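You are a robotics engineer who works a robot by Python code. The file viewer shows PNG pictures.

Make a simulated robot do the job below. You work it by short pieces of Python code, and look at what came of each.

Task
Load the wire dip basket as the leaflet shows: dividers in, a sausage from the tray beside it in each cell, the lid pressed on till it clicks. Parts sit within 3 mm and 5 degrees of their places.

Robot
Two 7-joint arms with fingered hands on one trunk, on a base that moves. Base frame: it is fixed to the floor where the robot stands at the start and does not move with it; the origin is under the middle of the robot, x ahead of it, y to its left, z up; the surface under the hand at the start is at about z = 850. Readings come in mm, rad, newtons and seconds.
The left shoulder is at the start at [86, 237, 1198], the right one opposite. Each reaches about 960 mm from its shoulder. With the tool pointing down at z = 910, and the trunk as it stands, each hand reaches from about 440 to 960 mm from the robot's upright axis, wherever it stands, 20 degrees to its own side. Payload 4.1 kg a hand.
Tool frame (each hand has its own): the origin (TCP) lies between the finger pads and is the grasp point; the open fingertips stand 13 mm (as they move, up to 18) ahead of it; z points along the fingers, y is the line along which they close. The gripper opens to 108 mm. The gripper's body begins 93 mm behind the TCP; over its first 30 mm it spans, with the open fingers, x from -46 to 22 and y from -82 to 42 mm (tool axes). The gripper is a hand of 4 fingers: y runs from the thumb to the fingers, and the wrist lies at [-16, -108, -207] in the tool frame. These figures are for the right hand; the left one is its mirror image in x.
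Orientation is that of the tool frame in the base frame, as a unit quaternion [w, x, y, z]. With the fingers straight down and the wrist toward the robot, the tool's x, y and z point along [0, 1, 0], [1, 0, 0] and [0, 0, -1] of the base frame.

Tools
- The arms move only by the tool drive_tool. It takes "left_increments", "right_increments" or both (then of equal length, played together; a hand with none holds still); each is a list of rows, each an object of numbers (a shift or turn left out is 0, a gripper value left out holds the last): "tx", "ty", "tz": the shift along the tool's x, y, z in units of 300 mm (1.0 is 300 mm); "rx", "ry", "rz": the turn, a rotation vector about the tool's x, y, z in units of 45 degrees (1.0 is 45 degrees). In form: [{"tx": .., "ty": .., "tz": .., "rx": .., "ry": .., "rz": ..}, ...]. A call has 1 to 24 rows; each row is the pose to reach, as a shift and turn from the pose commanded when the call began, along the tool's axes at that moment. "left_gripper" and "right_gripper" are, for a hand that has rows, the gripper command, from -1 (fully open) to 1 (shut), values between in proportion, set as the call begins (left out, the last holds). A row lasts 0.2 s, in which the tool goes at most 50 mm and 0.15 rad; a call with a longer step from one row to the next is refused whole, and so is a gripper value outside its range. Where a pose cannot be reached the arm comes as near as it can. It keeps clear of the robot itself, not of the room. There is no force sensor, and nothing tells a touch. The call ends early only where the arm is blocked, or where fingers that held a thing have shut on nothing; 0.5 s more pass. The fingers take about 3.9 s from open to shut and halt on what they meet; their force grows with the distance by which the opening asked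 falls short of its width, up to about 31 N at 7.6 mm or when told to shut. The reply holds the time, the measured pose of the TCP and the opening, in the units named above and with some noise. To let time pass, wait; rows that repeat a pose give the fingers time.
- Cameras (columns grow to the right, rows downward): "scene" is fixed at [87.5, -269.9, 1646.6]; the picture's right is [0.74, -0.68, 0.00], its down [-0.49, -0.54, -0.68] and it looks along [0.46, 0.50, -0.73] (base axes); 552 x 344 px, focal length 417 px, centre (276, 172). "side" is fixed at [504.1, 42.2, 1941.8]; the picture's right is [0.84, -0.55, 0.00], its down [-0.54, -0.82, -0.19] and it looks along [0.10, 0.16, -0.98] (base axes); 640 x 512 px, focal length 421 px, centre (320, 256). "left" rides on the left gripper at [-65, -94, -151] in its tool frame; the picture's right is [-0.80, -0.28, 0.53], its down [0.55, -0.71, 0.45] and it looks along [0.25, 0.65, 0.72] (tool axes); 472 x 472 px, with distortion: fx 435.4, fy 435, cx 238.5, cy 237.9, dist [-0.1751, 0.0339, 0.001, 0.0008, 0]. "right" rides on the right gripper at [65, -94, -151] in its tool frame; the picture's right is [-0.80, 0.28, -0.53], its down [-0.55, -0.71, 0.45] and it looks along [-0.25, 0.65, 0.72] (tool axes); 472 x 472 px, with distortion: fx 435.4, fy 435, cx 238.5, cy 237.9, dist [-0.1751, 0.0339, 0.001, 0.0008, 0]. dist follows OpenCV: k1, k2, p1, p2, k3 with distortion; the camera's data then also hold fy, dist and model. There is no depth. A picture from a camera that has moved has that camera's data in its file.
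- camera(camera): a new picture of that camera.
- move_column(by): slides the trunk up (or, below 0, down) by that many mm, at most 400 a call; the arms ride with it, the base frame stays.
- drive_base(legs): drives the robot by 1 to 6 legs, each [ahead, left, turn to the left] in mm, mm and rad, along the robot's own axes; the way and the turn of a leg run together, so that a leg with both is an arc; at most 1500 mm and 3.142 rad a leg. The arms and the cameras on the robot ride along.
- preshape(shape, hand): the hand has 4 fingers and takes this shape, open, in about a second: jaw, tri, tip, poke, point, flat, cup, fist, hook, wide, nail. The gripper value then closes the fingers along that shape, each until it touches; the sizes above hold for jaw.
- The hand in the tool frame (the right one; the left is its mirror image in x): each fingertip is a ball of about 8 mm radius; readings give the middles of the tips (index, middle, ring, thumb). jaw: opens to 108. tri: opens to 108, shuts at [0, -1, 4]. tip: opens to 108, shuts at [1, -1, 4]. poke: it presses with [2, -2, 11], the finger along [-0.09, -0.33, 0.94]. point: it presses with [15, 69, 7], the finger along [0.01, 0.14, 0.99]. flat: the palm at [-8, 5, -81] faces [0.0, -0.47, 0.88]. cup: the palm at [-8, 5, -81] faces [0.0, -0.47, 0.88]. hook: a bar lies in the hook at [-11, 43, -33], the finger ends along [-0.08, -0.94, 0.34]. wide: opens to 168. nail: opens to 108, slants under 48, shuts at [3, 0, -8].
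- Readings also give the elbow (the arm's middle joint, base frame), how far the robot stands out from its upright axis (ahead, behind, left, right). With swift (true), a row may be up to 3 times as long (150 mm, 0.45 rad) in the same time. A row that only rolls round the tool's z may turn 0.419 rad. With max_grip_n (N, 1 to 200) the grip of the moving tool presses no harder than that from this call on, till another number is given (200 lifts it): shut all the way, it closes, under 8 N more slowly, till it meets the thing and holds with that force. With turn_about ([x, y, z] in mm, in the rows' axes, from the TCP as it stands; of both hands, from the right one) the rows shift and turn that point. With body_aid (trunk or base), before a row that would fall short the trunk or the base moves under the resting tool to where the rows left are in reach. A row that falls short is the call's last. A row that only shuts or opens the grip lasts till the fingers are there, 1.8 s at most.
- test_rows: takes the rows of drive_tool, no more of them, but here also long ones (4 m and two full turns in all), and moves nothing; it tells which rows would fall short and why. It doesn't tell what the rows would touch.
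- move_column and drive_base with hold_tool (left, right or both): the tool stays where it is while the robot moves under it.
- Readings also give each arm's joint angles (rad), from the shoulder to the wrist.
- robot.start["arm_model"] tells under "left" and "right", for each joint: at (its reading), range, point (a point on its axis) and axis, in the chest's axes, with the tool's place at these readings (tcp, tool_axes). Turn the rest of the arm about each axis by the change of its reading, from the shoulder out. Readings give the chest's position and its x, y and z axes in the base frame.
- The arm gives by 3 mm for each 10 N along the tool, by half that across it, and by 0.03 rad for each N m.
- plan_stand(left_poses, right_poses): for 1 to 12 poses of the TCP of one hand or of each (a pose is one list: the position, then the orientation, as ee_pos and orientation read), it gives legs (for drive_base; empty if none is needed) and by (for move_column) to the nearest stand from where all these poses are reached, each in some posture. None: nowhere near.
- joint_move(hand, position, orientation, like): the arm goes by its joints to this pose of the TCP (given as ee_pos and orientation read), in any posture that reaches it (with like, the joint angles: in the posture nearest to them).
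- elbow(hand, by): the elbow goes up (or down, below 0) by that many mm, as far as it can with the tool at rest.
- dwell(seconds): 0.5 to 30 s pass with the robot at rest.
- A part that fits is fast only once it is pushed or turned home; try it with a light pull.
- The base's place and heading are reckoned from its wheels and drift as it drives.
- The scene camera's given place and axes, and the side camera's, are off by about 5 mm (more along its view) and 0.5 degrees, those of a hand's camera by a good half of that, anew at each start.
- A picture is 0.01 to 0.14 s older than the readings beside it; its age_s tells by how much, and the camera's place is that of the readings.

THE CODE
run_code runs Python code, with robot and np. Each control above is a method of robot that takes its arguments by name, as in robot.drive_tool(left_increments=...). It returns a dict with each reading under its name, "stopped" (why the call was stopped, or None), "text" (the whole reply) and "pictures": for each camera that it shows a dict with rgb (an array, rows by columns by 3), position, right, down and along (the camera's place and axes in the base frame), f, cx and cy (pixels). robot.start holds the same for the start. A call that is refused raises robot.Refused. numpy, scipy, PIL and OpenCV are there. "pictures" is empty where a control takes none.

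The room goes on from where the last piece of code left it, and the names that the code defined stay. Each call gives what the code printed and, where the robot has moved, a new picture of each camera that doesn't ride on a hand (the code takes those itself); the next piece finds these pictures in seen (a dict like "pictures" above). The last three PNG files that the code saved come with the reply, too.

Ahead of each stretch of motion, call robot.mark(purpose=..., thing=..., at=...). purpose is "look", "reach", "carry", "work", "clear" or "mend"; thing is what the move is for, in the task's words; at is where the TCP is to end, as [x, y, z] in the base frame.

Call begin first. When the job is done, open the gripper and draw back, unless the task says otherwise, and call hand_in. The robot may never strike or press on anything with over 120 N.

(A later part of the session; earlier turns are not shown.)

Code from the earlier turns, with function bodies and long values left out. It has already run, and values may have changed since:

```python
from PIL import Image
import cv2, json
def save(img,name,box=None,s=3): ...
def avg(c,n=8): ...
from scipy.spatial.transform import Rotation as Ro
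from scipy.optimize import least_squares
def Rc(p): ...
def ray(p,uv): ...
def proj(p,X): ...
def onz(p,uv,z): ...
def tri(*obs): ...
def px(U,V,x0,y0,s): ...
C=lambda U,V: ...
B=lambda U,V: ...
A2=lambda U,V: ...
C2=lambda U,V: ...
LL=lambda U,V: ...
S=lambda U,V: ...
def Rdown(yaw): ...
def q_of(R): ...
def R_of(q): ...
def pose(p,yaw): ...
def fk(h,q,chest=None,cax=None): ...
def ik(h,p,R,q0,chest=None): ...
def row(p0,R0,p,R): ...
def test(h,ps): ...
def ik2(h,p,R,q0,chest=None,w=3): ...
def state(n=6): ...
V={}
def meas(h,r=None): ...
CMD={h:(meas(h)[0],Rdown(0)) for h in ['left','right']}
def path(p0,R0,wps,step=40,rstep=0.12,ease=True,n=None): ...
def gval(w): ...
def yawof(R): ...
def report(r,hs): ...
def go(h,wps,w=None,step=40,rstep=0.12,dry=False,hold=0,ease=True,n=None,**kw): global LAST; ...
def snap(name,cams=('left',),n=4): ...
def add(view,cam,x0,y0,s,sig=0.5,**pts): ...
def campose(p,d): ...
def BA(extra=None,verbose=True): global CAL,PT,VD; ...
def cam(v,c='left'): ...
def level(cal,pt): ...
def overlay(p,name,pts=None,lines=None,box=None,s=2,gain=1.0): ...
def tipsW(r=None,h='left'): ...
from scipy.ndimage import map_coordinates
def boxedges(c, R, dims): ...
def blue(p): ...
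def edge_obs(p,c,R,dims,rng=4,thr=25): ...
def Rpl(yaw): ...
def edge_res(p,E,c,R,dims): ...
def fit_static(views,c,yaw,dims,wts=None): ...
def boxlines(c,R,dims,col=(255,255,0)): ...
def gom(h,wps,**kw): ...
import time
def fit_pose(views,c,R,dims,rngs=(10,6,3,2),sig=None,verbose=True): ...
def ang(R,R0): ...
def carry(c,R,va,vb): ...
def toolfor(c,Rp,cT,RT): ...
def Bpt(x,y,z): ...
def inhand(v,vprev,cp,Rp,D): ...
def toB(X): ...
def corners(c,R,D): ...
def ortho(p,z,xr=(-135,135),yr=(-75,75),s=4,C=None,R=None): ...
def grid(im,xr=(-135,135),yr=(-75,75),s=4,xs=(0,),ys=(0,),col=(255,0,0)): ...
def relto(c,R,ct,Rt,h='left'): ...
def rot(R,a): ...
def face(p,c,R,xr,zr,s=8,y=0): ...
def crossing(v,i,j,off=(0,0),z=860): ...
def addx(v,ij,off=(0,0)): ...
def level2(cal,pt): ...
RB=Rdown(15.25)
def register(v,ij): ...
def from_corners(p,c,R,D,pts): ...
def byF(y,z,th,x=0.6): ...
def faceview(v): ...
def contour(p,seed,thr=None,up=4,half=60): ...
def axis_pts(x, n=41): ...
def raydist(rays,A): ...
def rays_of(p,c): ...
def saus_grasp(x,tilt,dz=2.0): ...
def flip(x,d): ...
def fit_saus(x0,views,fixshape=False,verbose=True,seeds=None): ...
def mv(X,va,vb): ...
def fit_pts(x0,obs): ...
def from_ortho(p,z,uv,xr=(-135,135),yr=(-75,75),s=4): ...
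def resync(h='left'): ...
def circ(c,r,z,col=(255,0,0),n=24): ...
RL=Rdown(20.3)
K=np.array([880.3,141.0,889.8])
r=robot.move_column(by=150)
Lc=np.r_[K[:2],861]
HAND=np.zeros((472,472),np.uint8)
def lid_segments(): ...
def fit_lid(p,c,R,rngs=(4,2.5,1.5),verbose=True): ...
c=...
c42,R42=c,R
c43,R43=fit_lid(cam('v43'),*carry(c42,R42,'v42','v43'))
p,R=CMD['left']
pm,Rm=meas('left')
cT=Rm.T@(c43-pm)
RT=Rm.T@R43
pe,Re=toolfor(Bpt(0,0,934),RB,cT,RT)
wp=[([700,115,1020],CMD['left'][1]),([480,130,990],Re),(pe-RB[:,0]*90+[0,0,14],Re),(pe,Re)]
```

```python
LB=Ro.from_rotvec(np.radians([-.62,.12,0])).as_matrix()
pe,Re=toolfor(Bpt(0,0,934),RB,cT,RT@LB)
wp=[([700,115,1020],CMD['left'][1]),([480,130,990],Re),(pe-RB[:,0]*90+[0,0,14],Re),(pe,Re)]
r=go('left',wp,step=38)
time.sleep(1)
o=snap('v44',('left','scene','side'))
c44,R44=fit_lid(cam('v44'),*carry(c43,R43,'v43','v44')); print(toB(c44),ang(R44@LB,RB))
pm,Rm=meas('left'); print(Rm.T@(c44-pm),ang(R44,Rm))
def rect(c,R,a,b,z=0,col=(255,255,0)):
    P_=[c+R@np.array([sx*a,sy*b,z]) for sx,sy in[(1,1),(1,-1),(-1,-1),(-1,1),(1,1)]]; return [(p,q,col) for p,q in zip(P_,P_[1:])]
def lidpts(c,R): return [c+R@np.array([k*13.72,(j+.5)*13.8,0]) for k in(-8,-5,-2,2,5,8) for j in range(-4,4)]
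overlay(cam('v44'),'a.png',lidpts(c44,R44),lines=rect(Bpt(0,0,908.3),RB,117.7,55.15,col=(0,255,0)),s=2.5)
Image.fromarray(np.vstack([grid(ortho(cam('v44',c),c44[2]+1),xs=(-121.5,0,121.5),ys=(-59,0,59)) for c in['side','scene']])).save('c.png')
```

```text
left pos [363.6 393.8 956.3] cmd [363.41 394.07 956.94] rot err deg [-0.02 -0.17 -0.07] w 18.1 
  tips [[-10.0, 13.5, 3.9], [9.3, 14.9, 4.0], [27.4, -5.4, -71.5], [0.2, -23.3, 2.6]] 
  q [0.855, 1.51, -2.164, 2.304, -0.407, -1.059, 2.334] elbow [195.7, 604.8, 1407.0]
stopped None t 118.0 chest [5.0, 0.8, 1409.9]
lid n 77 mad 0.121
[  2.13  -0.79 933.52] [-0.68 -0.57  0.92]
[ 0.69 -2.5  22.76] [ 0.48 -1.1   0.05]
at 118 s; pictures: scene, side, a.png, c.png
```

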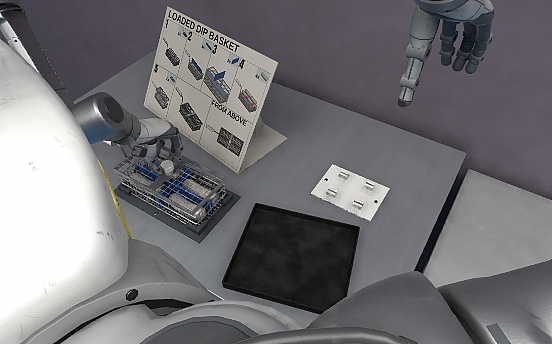

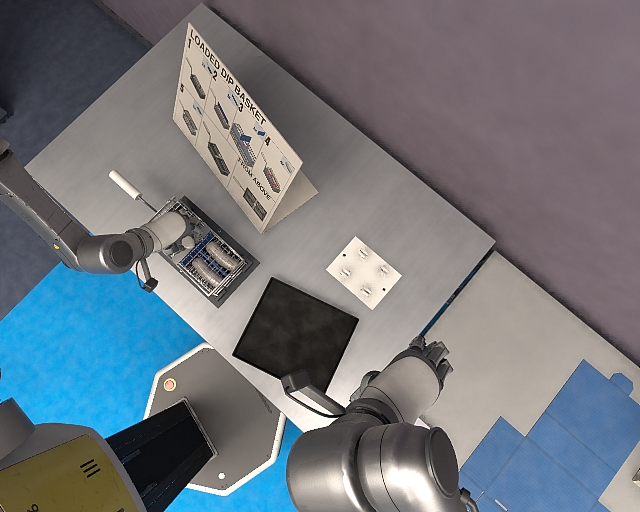

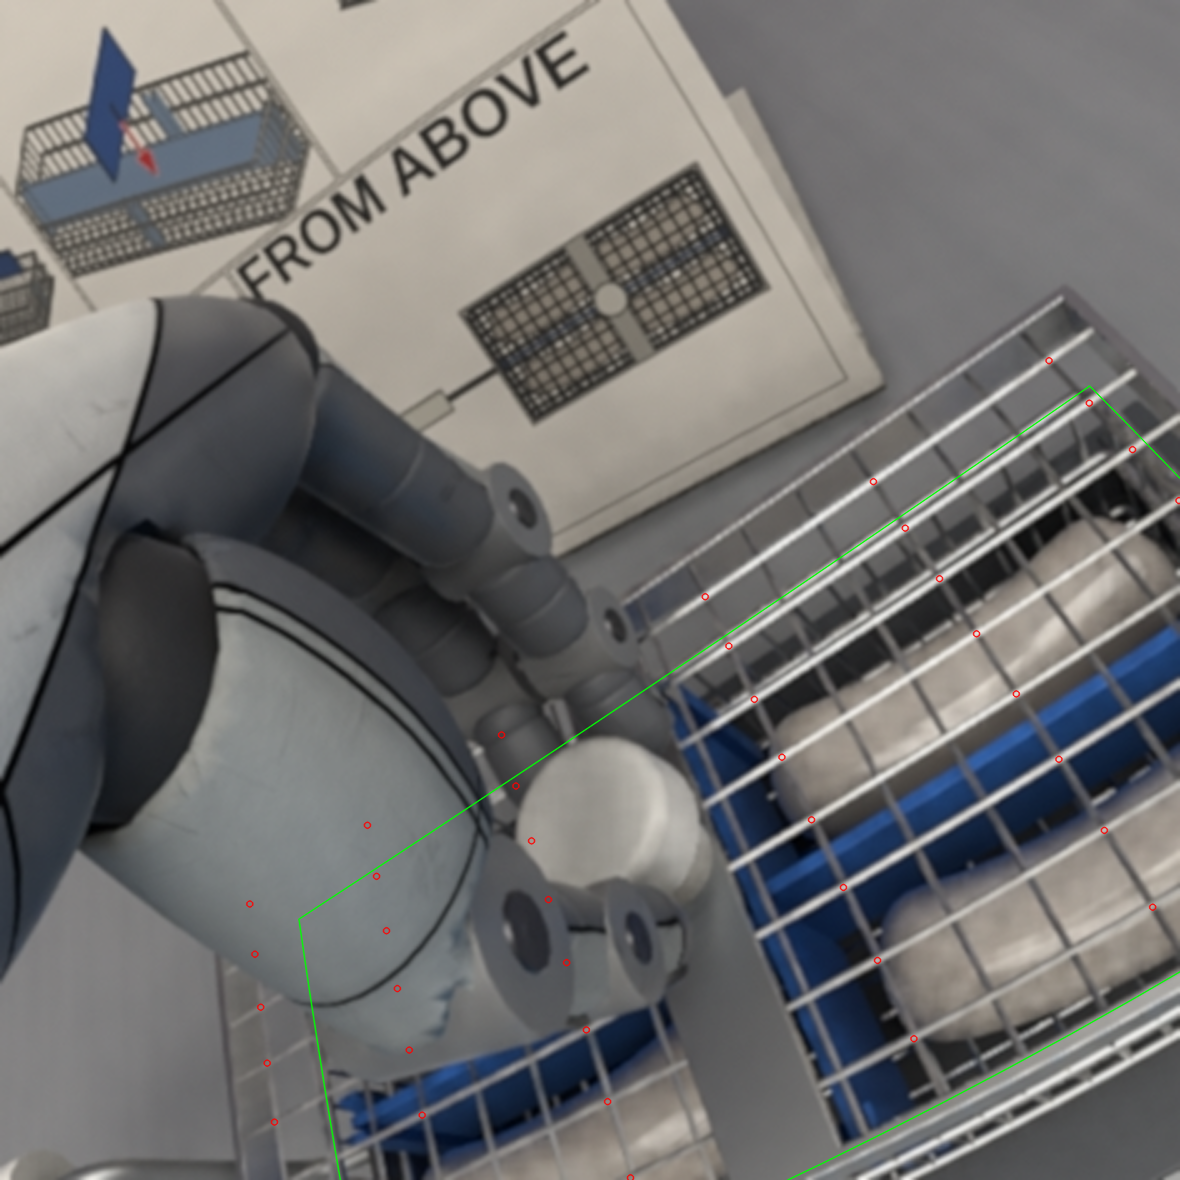

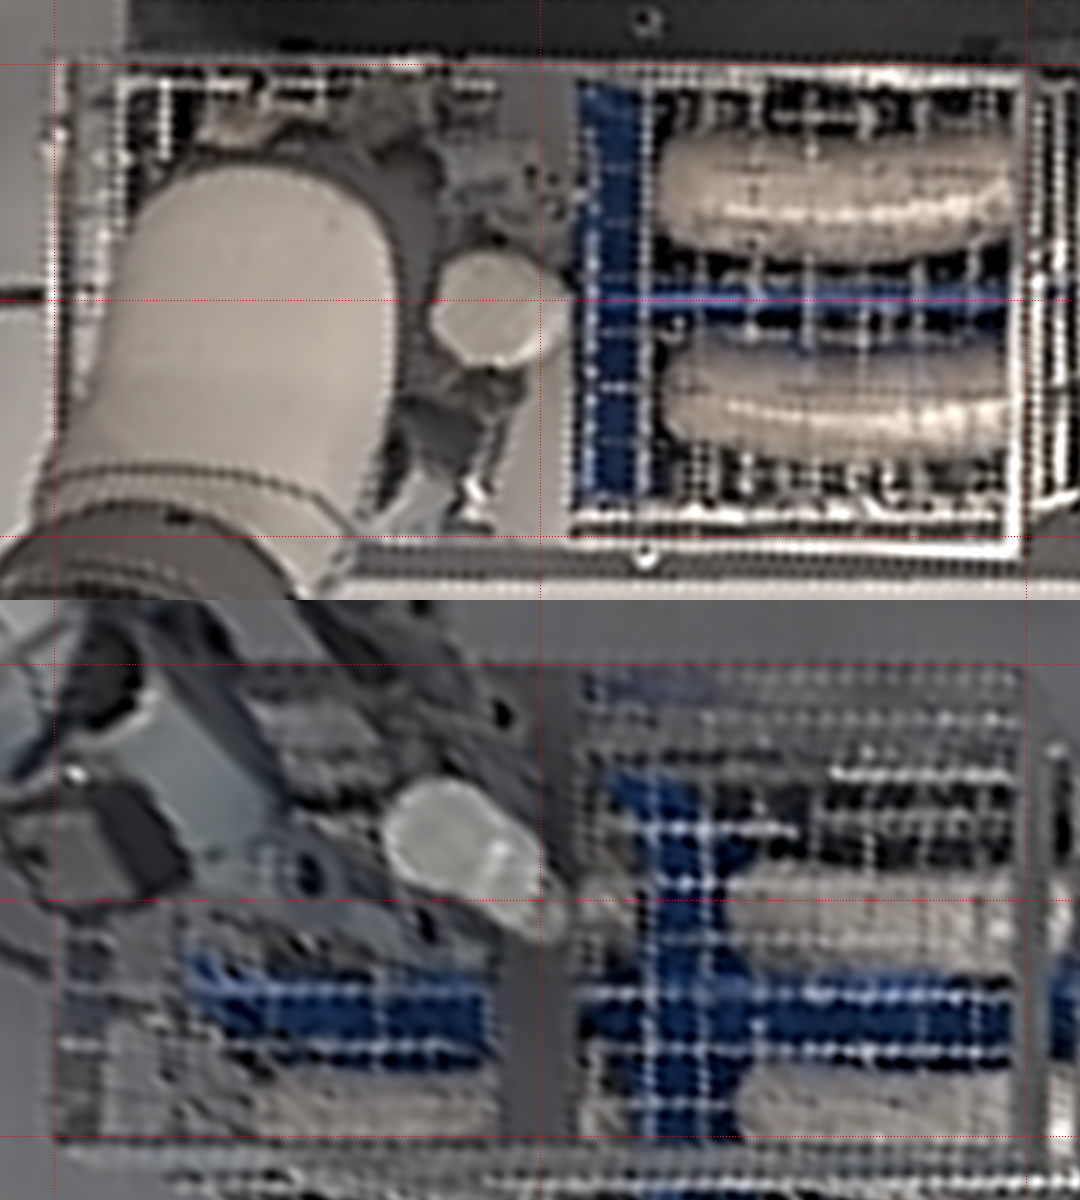

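```python
LEAFN=np.cross(PT['leafTR']-PT['leafBR'],np.array([484,775,854.5])-PT['leafBR']); LEAFN/=np.linalg.norm(LEAFN)
def onleaf(p,u):
    o,d=ray(p,u); return o+d*((PT['leafBR']-o)@LEAFN)/(d@LEAFN)
# leaflet landmarks from two registered views
LM=dict(a=tri((cam('v8'),np.array([616,315])/2.5),(cam('v11'),np.array([379,114.5])/2))[0],b=tri((cam('v8'),np.array([690,432])/2.5),(cam('v11'),np.array([450,217])/2))[0],k=tri((cam('v8'),np.array([541,445])/2.5),(cam('v11'),np.array([319.5,237.5])/2))[0])
print({k:(v,(v-PT['leafBR'])@LEAFN) for k,v in LM.items()})
overlay(cam('v44'),'a.png',list(LM.values())+list(PT.values()),box=(170,20,380,180),s=5)
Image.fromarray(np.vstack([grid(ortho(cam(v),908.3),xs=(-117.7,0,117.7),ys=(-55.15,0,55.15)) for v in['v44','v10']])).save('b.png')
```

```text
{'a': (array([560.73, 361.33, 930.02]), np.float64(0.9907072812323156)), 'b': (array([538.59, 359.29, 893.27]), np.float64(1.9886484782485845)), 'k': (array([546.23, 403.26, 911.54]), np.float64(1.32013915176762))}
at 118 s; pictures: a.png, b.png
```

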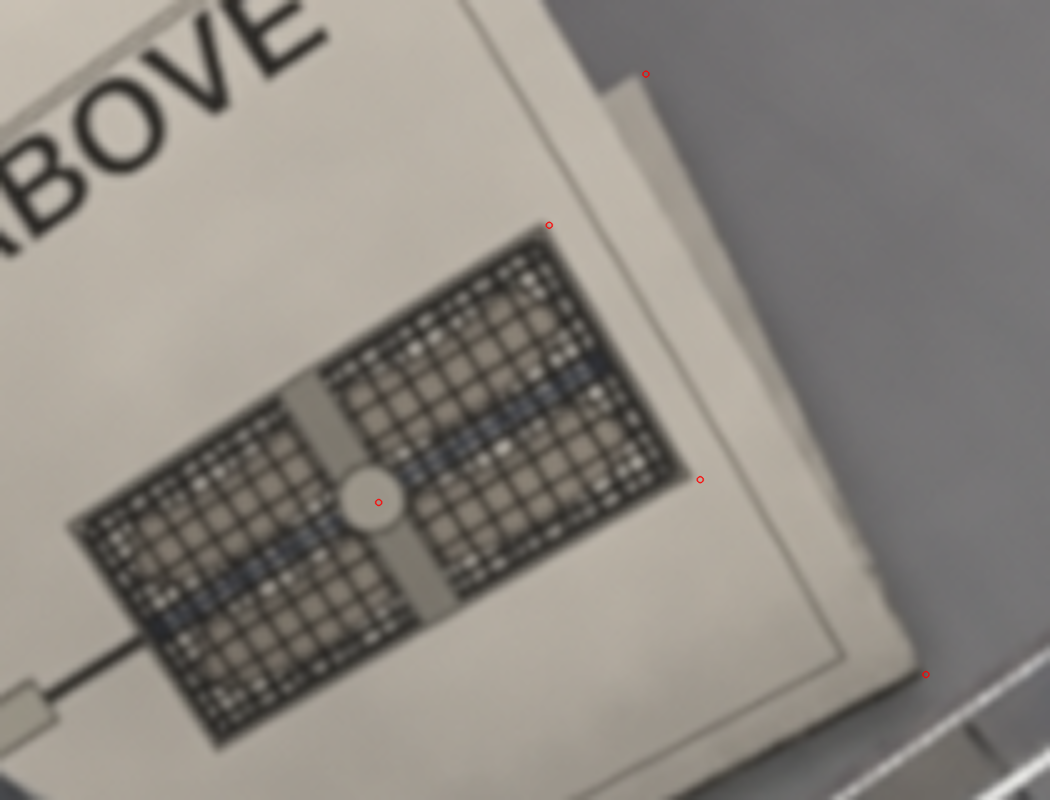

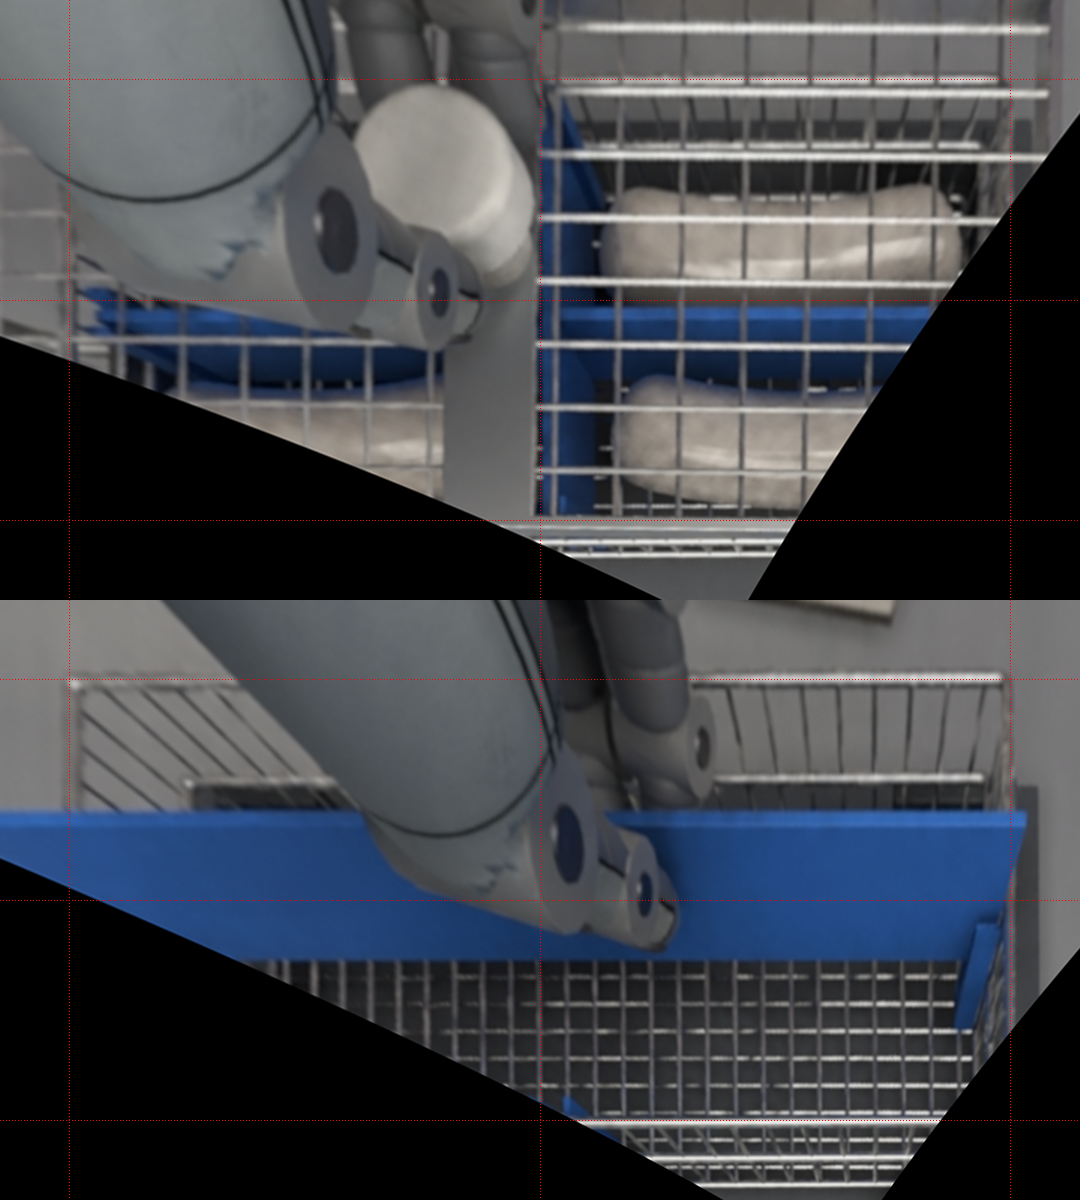

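```python
r=go('left',[relto(c44,R44@LB,Bpt(0.8,0,921.5),rot(RB,[-.2,-.1,0]))],step=7)
time.sleep(1)
o=snap('v45',('left','scene','side'))
c45,R45=fit_lid(cam('v45'),*carry(c44,R44,'v44','v45')); print(toB(c45),ang(R45@LB,RB))
pm,Rm=meas('left'); print(Rm.T@(c45-pm),ang(R45,Rm))
overlay(cam('v45'),'a.png',list(LM.values()),s=2.5)
Image.fromarray(np.vstack([grid(ortho(cam('v45'),908.3),xs=(-117.7,0,117.7),ys=(-55.15,0,55.15)),grid(ortho(cam('v45'),c45[2]+1),xs=(-120.6,-10,10,120.6),ys=(-58.4,0,58.4))])).save('b.png')
Image.fromarray(np.vstack([grid(ortho(cam('v45',c),c45[2]+1),xs=(-121.5,0,121.5),ys=(-59,0,59)) for c in['side','scene']])).save('c.png')
```

```text
left pos [363.  393.1 944.4] cmd [364.76 392.91 944.89] rot err deg [ 0.21 -0.03 -0.26] w 18.1 
  tips [[-10.0, 13.5, 3.9], [9.3, 14.9, 4.0], [27.4, -5.4, -71.5], [0.2, -23.3, 2.6]] 
  q [0.843, 1.471, -2.155, 2.279, -0.379, -1.079, 2.339] elbow [203.8, 602.4, 1397.1]
stopped None t 119.0 chest [4.6, 0.9, 1409.9]
lid n 83 mad 0.117
[ -1.01  -0.23 919.67] [-0.15 -0.02  0.11]
[-2.22 -0.95 24.69] [ 0.45 -1.28 -0.02]
at 119 s; pictures: scene, side, a.png, b.png, c.png
```

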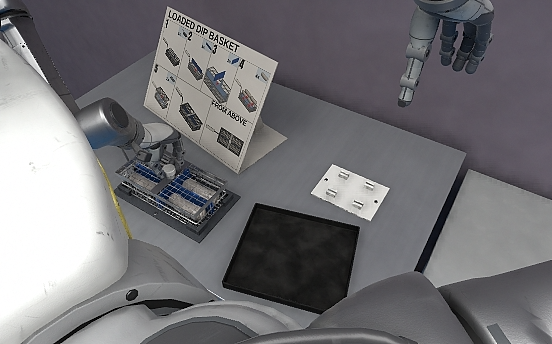

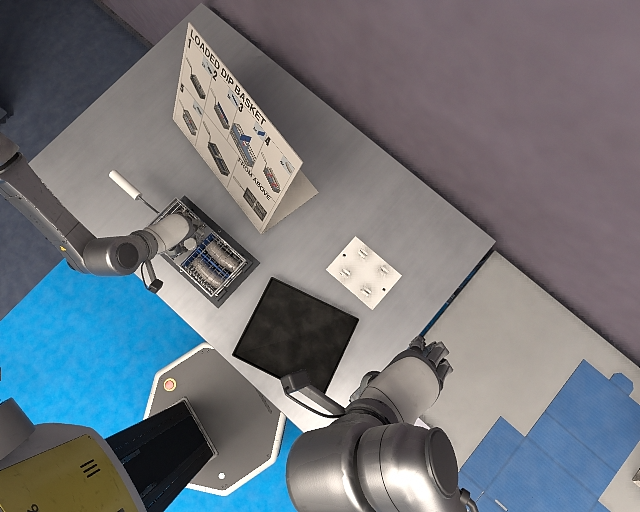

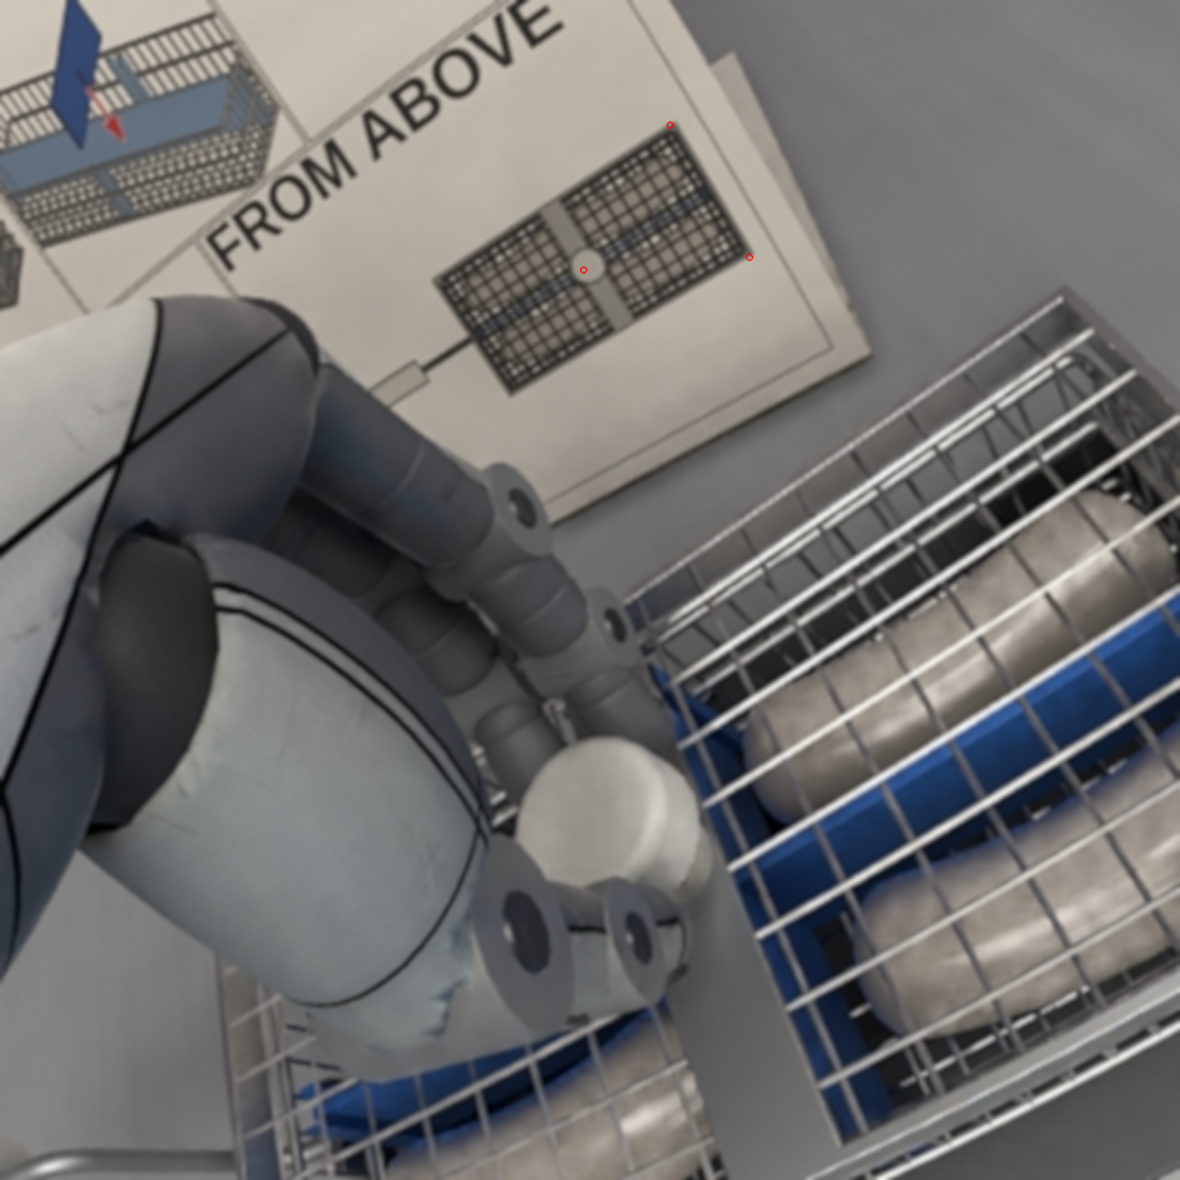

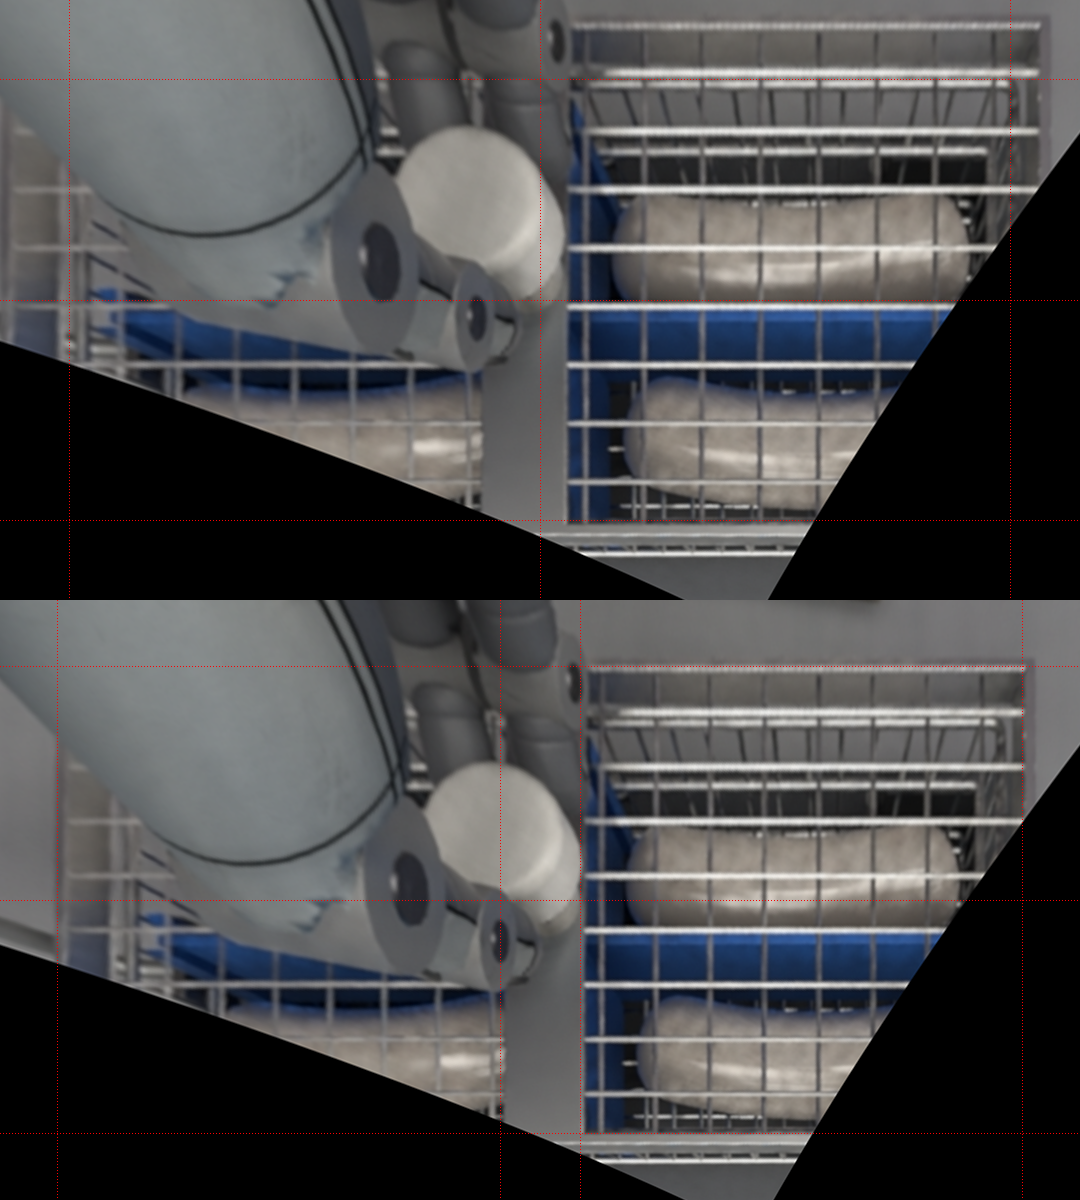

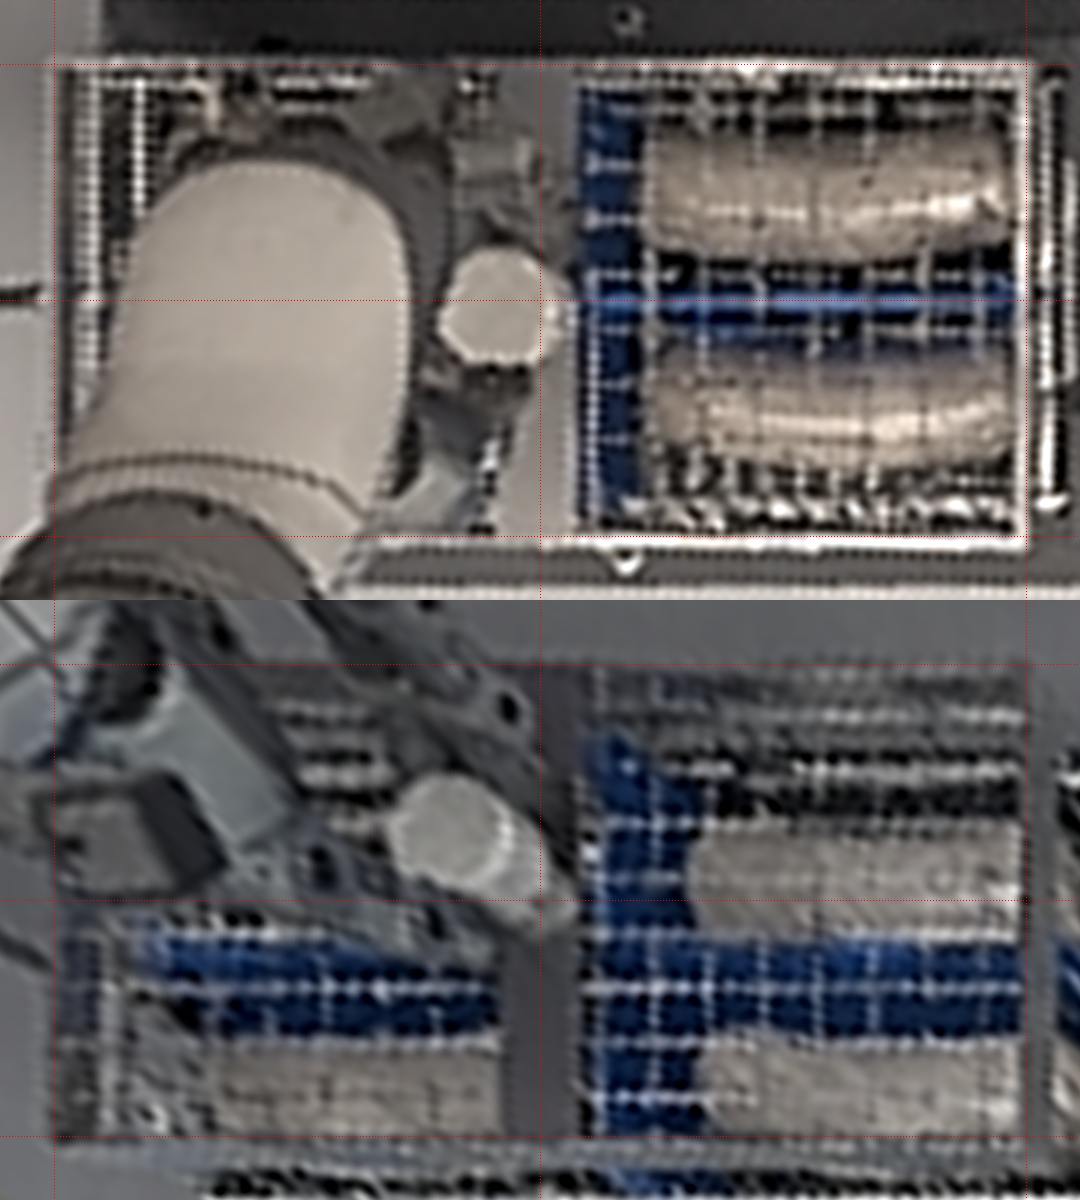

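```python
p0,R0_=CMD['left']
r=go('left',[(p0+[0,0,-9],R0_)],n=3,ease=False)
time.sleep(1)
o=snap('v46',('left','scene','side'))
def reg_leaf(v,ref='v9'):
    # camera offset from the leaflet's print, against a view of the adjustment
    pr=cam(ref); e1=np.array([484,775,854.5])-PT['leafBR']; e1/=np.linalg.norm(e1); e2=np.cross(LEAFN,e1); e2*=np.sign(e2[2]); O=PT['leafBR']+LEAFN*1.3
    def patch(p,C,h):
        a=np.arange(-h,h+.01,.25); X=C+a[None,:,None]*e1+a[:,None,None]*e2; u=(proj(p,X)-.5).astype(np.float32)
        ok=u.min()>0 and u.max()<470 and not HAND[u[...,1].astype(int),u[...,0].astype(int)].any()
        return cv2.remap(p['rgb'].mean(2).astype(np.float32),u[...,0],u[...,1],cv2.INTER_CUBIC) if ok else None
    Xs=[];us=[]; p=campose(V[v]['left'],CAL['left'])
    for a,b in [(16,48),(16,88),(35,68),(58,68),(58,88),(58,48),(80,68),(35,135),(55,135),(75,135),(95,135),(10,12)]:
        C=O+a*e1+b*e2; t=patch(pr,C,8); s=patch(p,C,12)
        if t is None or s is None: continue
        m=cv2.matchTemplate(s,t,cv2.TM_CCOEFF_NORMED); j,i=np.unravel_index(m.argmax(),m.shape)
        if m.max()>.8: Xs.append(C); us.append(proj(p,C+(i*.25-4)*e1+(j*.25-4)*e2))
    f=lambda d: np.r_[((proj(campose(V[v]['left'],CAL['left']+d),Xs)-us)/.2).ravel(),d/np.array([1,1,1,1,1,1])]
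    s=least_squares(f,np.zeros(6),loss='soft_l1'); VD[(v,'left')]=s.x; print(v,'reg',len(Xs),s.x)
def lidstate(v,vp,cp,Rp_,static=False):
    reg_leaf(v); c,R=fit_lid(cam(v),*((cp,Rp_) if static else carry(cp,Rp_,vp,v))); print('   lid',toB(c),ang(R@LB,RB),'in cam',Rc(cam(v)).T@(c-cam(v)['position'])); return c,R
c44,R44=lidstate('v44','v44',c44,R44); c45,R45=lidstate('v45','v44',c44,R44); c46,R46=lidstate('v46','v45',c45,R45)
overlay(cam('v46'),'a.png',list(LM.values()),s=2.5)
overlay(cam('v46','scene'),'b.png',box=(105,120,245,250),s=7)
```

```text
left pos [365.2 391.8 936.3] cmd [364.76 392.91 935.89] rot err deg [ 0.21 -0.03 -0.26] w 18.4 
  tips [[-10.0, 13.5, 3.9], [8.5, 13.9, 3.5], [27.4, -5.4, -71.5], [0.2, -23.3, 2.6]] 
  q [0.789, 1.456, -2.1, 2.258, -0.375, -1.079, 2.325] elbow [198.7, 599.8, 1385.9]
stopped None t 120.1 chest [5.1, 1.6, 1410.9]
v44 reg 7 [ 0.95  0.24 -0.03 -0.07  0.22  0.08]
lid n 79 mad 0.149
   lid [  2.28  -1.13 932.45] [ 0.02 -2.1   1.65] in cam [ 13.66  50.25 200.08]
v45 reg 6 [-1.2   1.14 -0.6  -0.12 -0.36 -0.05]
lid n 84 mad 0.116
   lid [  0.49  -1.09 920.3 ] [-0.14 -0.01  0.11] in cam [ 14.01  49.71 199.39]
v46 reg 6 [ 0.12  0.92  0.46 -0.26  0.03  0.02]
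lid n 79 mad 0.108
   lid [ -0.49  -1.15 913.  ] [-0.03  0.23 -0.05] in cam [ 13.96  49.95 199.5 ]
at 120 s; pictures: scene, side, a.png, b.png
```

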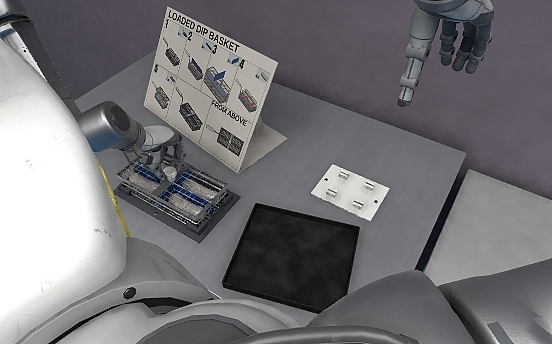

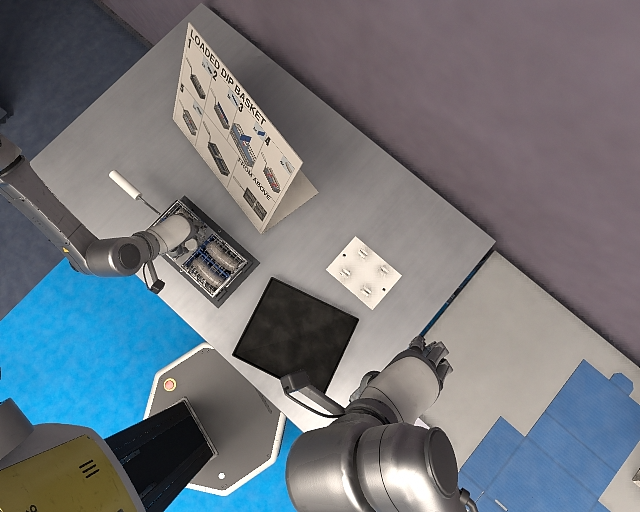

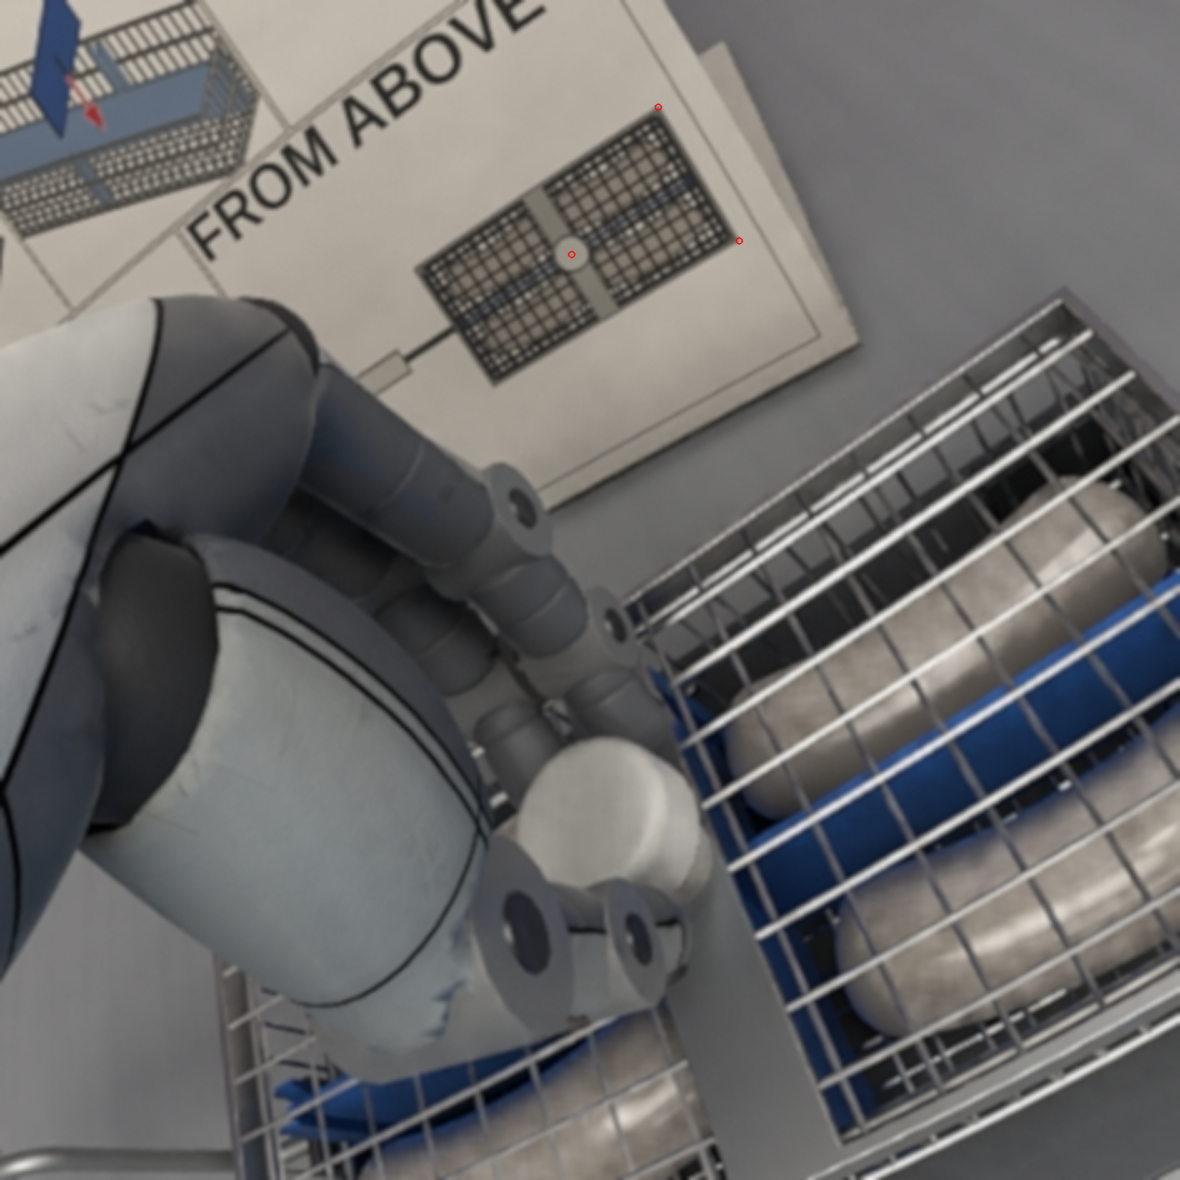

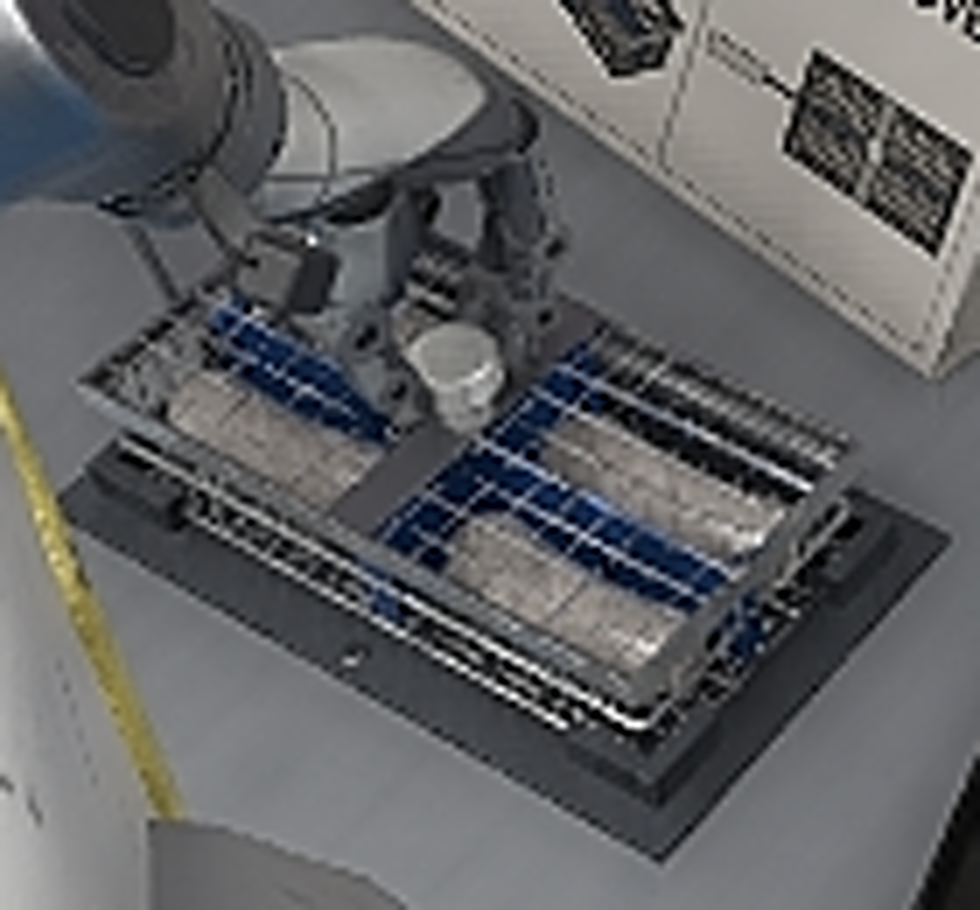

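```python
p0,R0_=CMD['left']
robot.mark(purpose='work',thing='lid',at=(p0-[0,0,6]).round().tolist())
r=go('left',[(p0+[0,0,-6],R0_)],n=3,ease=False)
time.sleep(1)
o=snap('v47',('left','scene','side'))
c47,R47=lidstate('v47','v46',c46,R46)
overlay(cam('v47'),'a.png',list(LM.values()),s=2.5)
overlay(cam('v47','scene'),'b.png',box=(105,120,245,250),s=7)
```

```text
left pos [364.6 391.1 934. ] cmd [364.76 392.91 929.89] rot err deg [ 0.14 -0.12 -0.1 ] w 18.5 
  tips [[-10.0, 13.5, 3.9], [8.5, 13.9, 3.5], [27.4, -5.4, -71.5], [0.2, -23.3, 2.6]] 
  q [0.782, 1.452, -2.094, 2.248, -0.38, -1.07, 2.33] elbow [201.0, 599.2, 1386.6]
stopped None t 121.2 chest [4.7, 1.3, 1411.2]
v47 reg 6 [-0.23  0.03 -0.2  -0.02  0.18 -1.31]
lid n 80 mad 0.083
   lid [ -0.23  -0.64 911.82] [-0.42  0.31 -0.07] in cam [ 13.44  49.73 199.01]
at 121 s; pictures: scene, side, a.png, b.png
```

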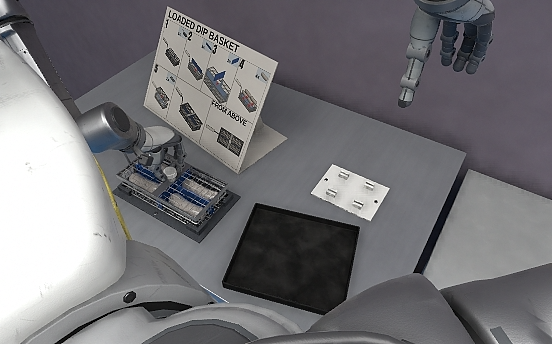

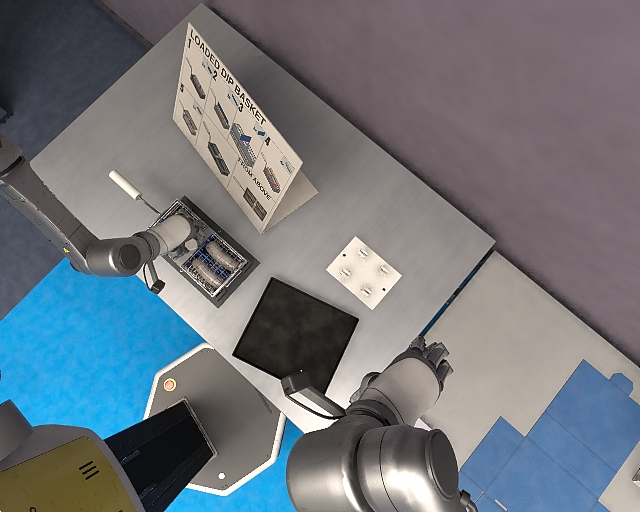

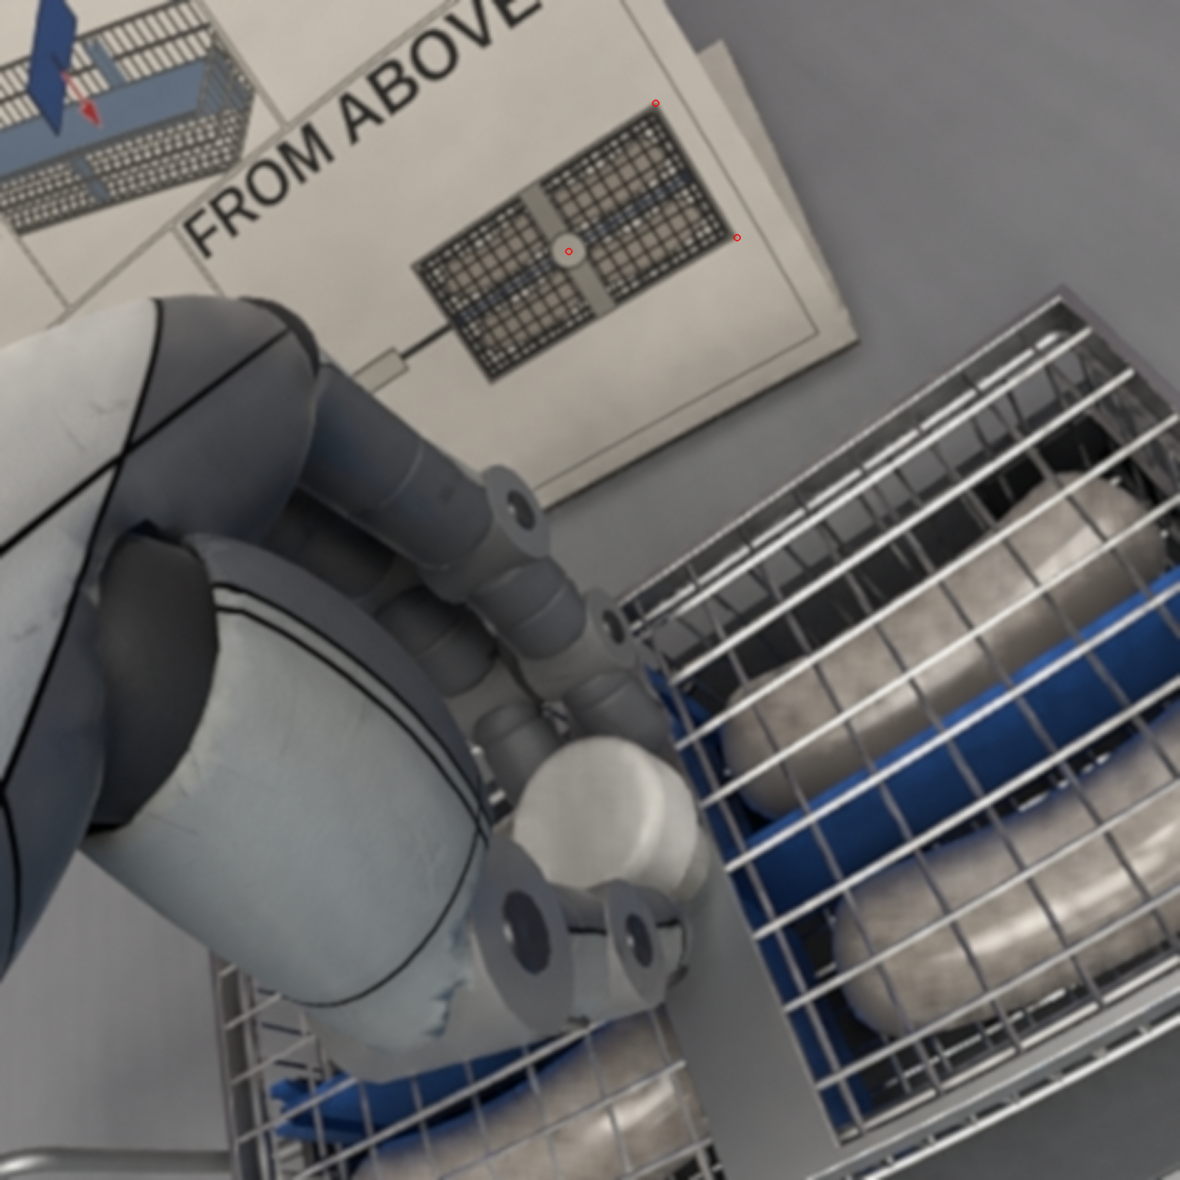

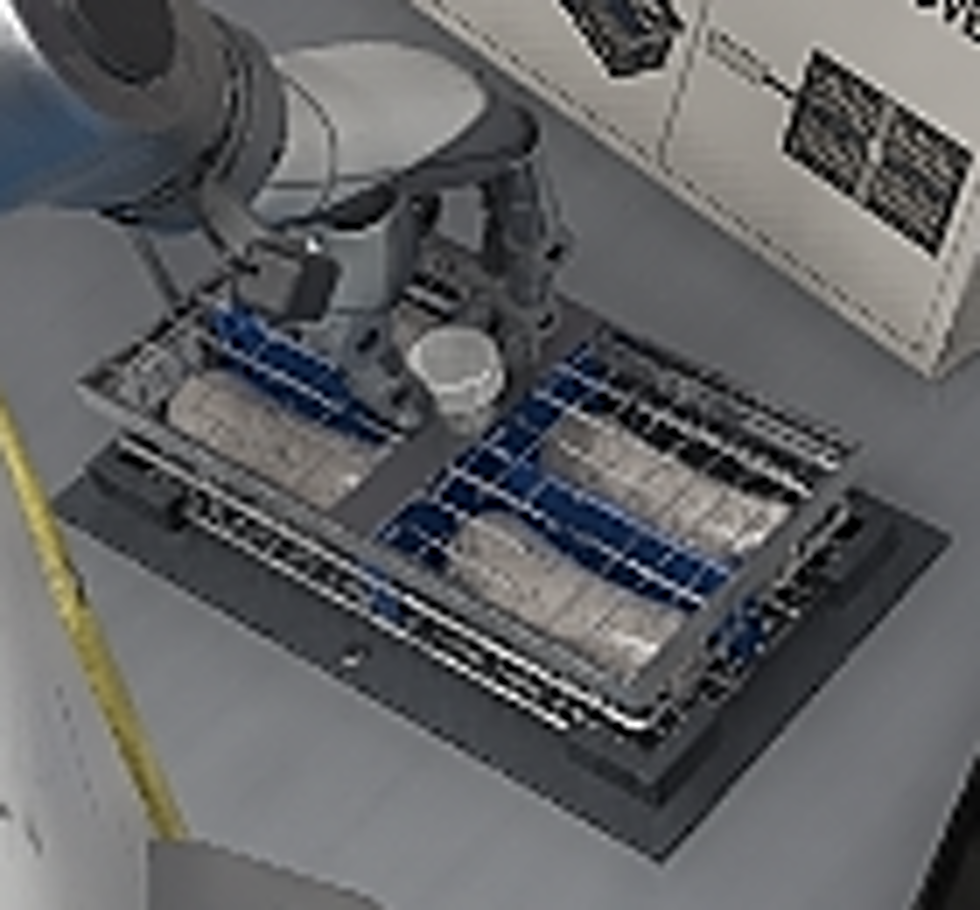

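```python
p0,R0_=CMD['left']
r=go('left',[(p0+[0,0,-5],R0_)],n=3,ease=False,w=0,max_grip_n=26)
time.sleep(.5)
o=snap('v48',('left','scene','side'))
c48,R48=lidstate('v48','v47',c47,R47,True)
overlay(cam('v48'),'a.png',list(LM.values()),s=2.5)
ims=[cv2.resize(V[v]['left']['rgb'][105:205,350:472],None,fx=5,fy=5,interpolation=cv2.INTER_CUBIC) for v in['v45','v46','v47','v48']]
Image.fromarray(np.vstack([np.hstack(ims[:2]),np.hstack(ims[2:])])).save('b.png')
```

```text
left pos [363.8 392.4 934.1] cmd [364.76 392.91 924.89] rot err deg [ 0.23 -0.19 -0.26] w 17.8 
  tips [[-9.3, 12.4, 4.1], [8.5, 13.9, 3.5], [27.4, -5.4, -71.5], [0.2, -23.3, 2.6]] 
  q [0.78, 1.449, -2.091, 2.241, -0.38, -1.066, 2.33] elbow [203.1, 603.4, 1383.9]
stopped None t 122.3 chest [2.0, -0.4, 1411.1]
v48 reg 6 [-0.55  0.31  0.14 -0.13  0.01 -0.42]
lid n 88 mad 0.151
   lid [  0.41  -0.55 909.81] [-1.3   0.58 -0.33] in cam [ 12.87  50.32 199.62]
at 122 s; pictures: scene, side, a.png, b.png
```

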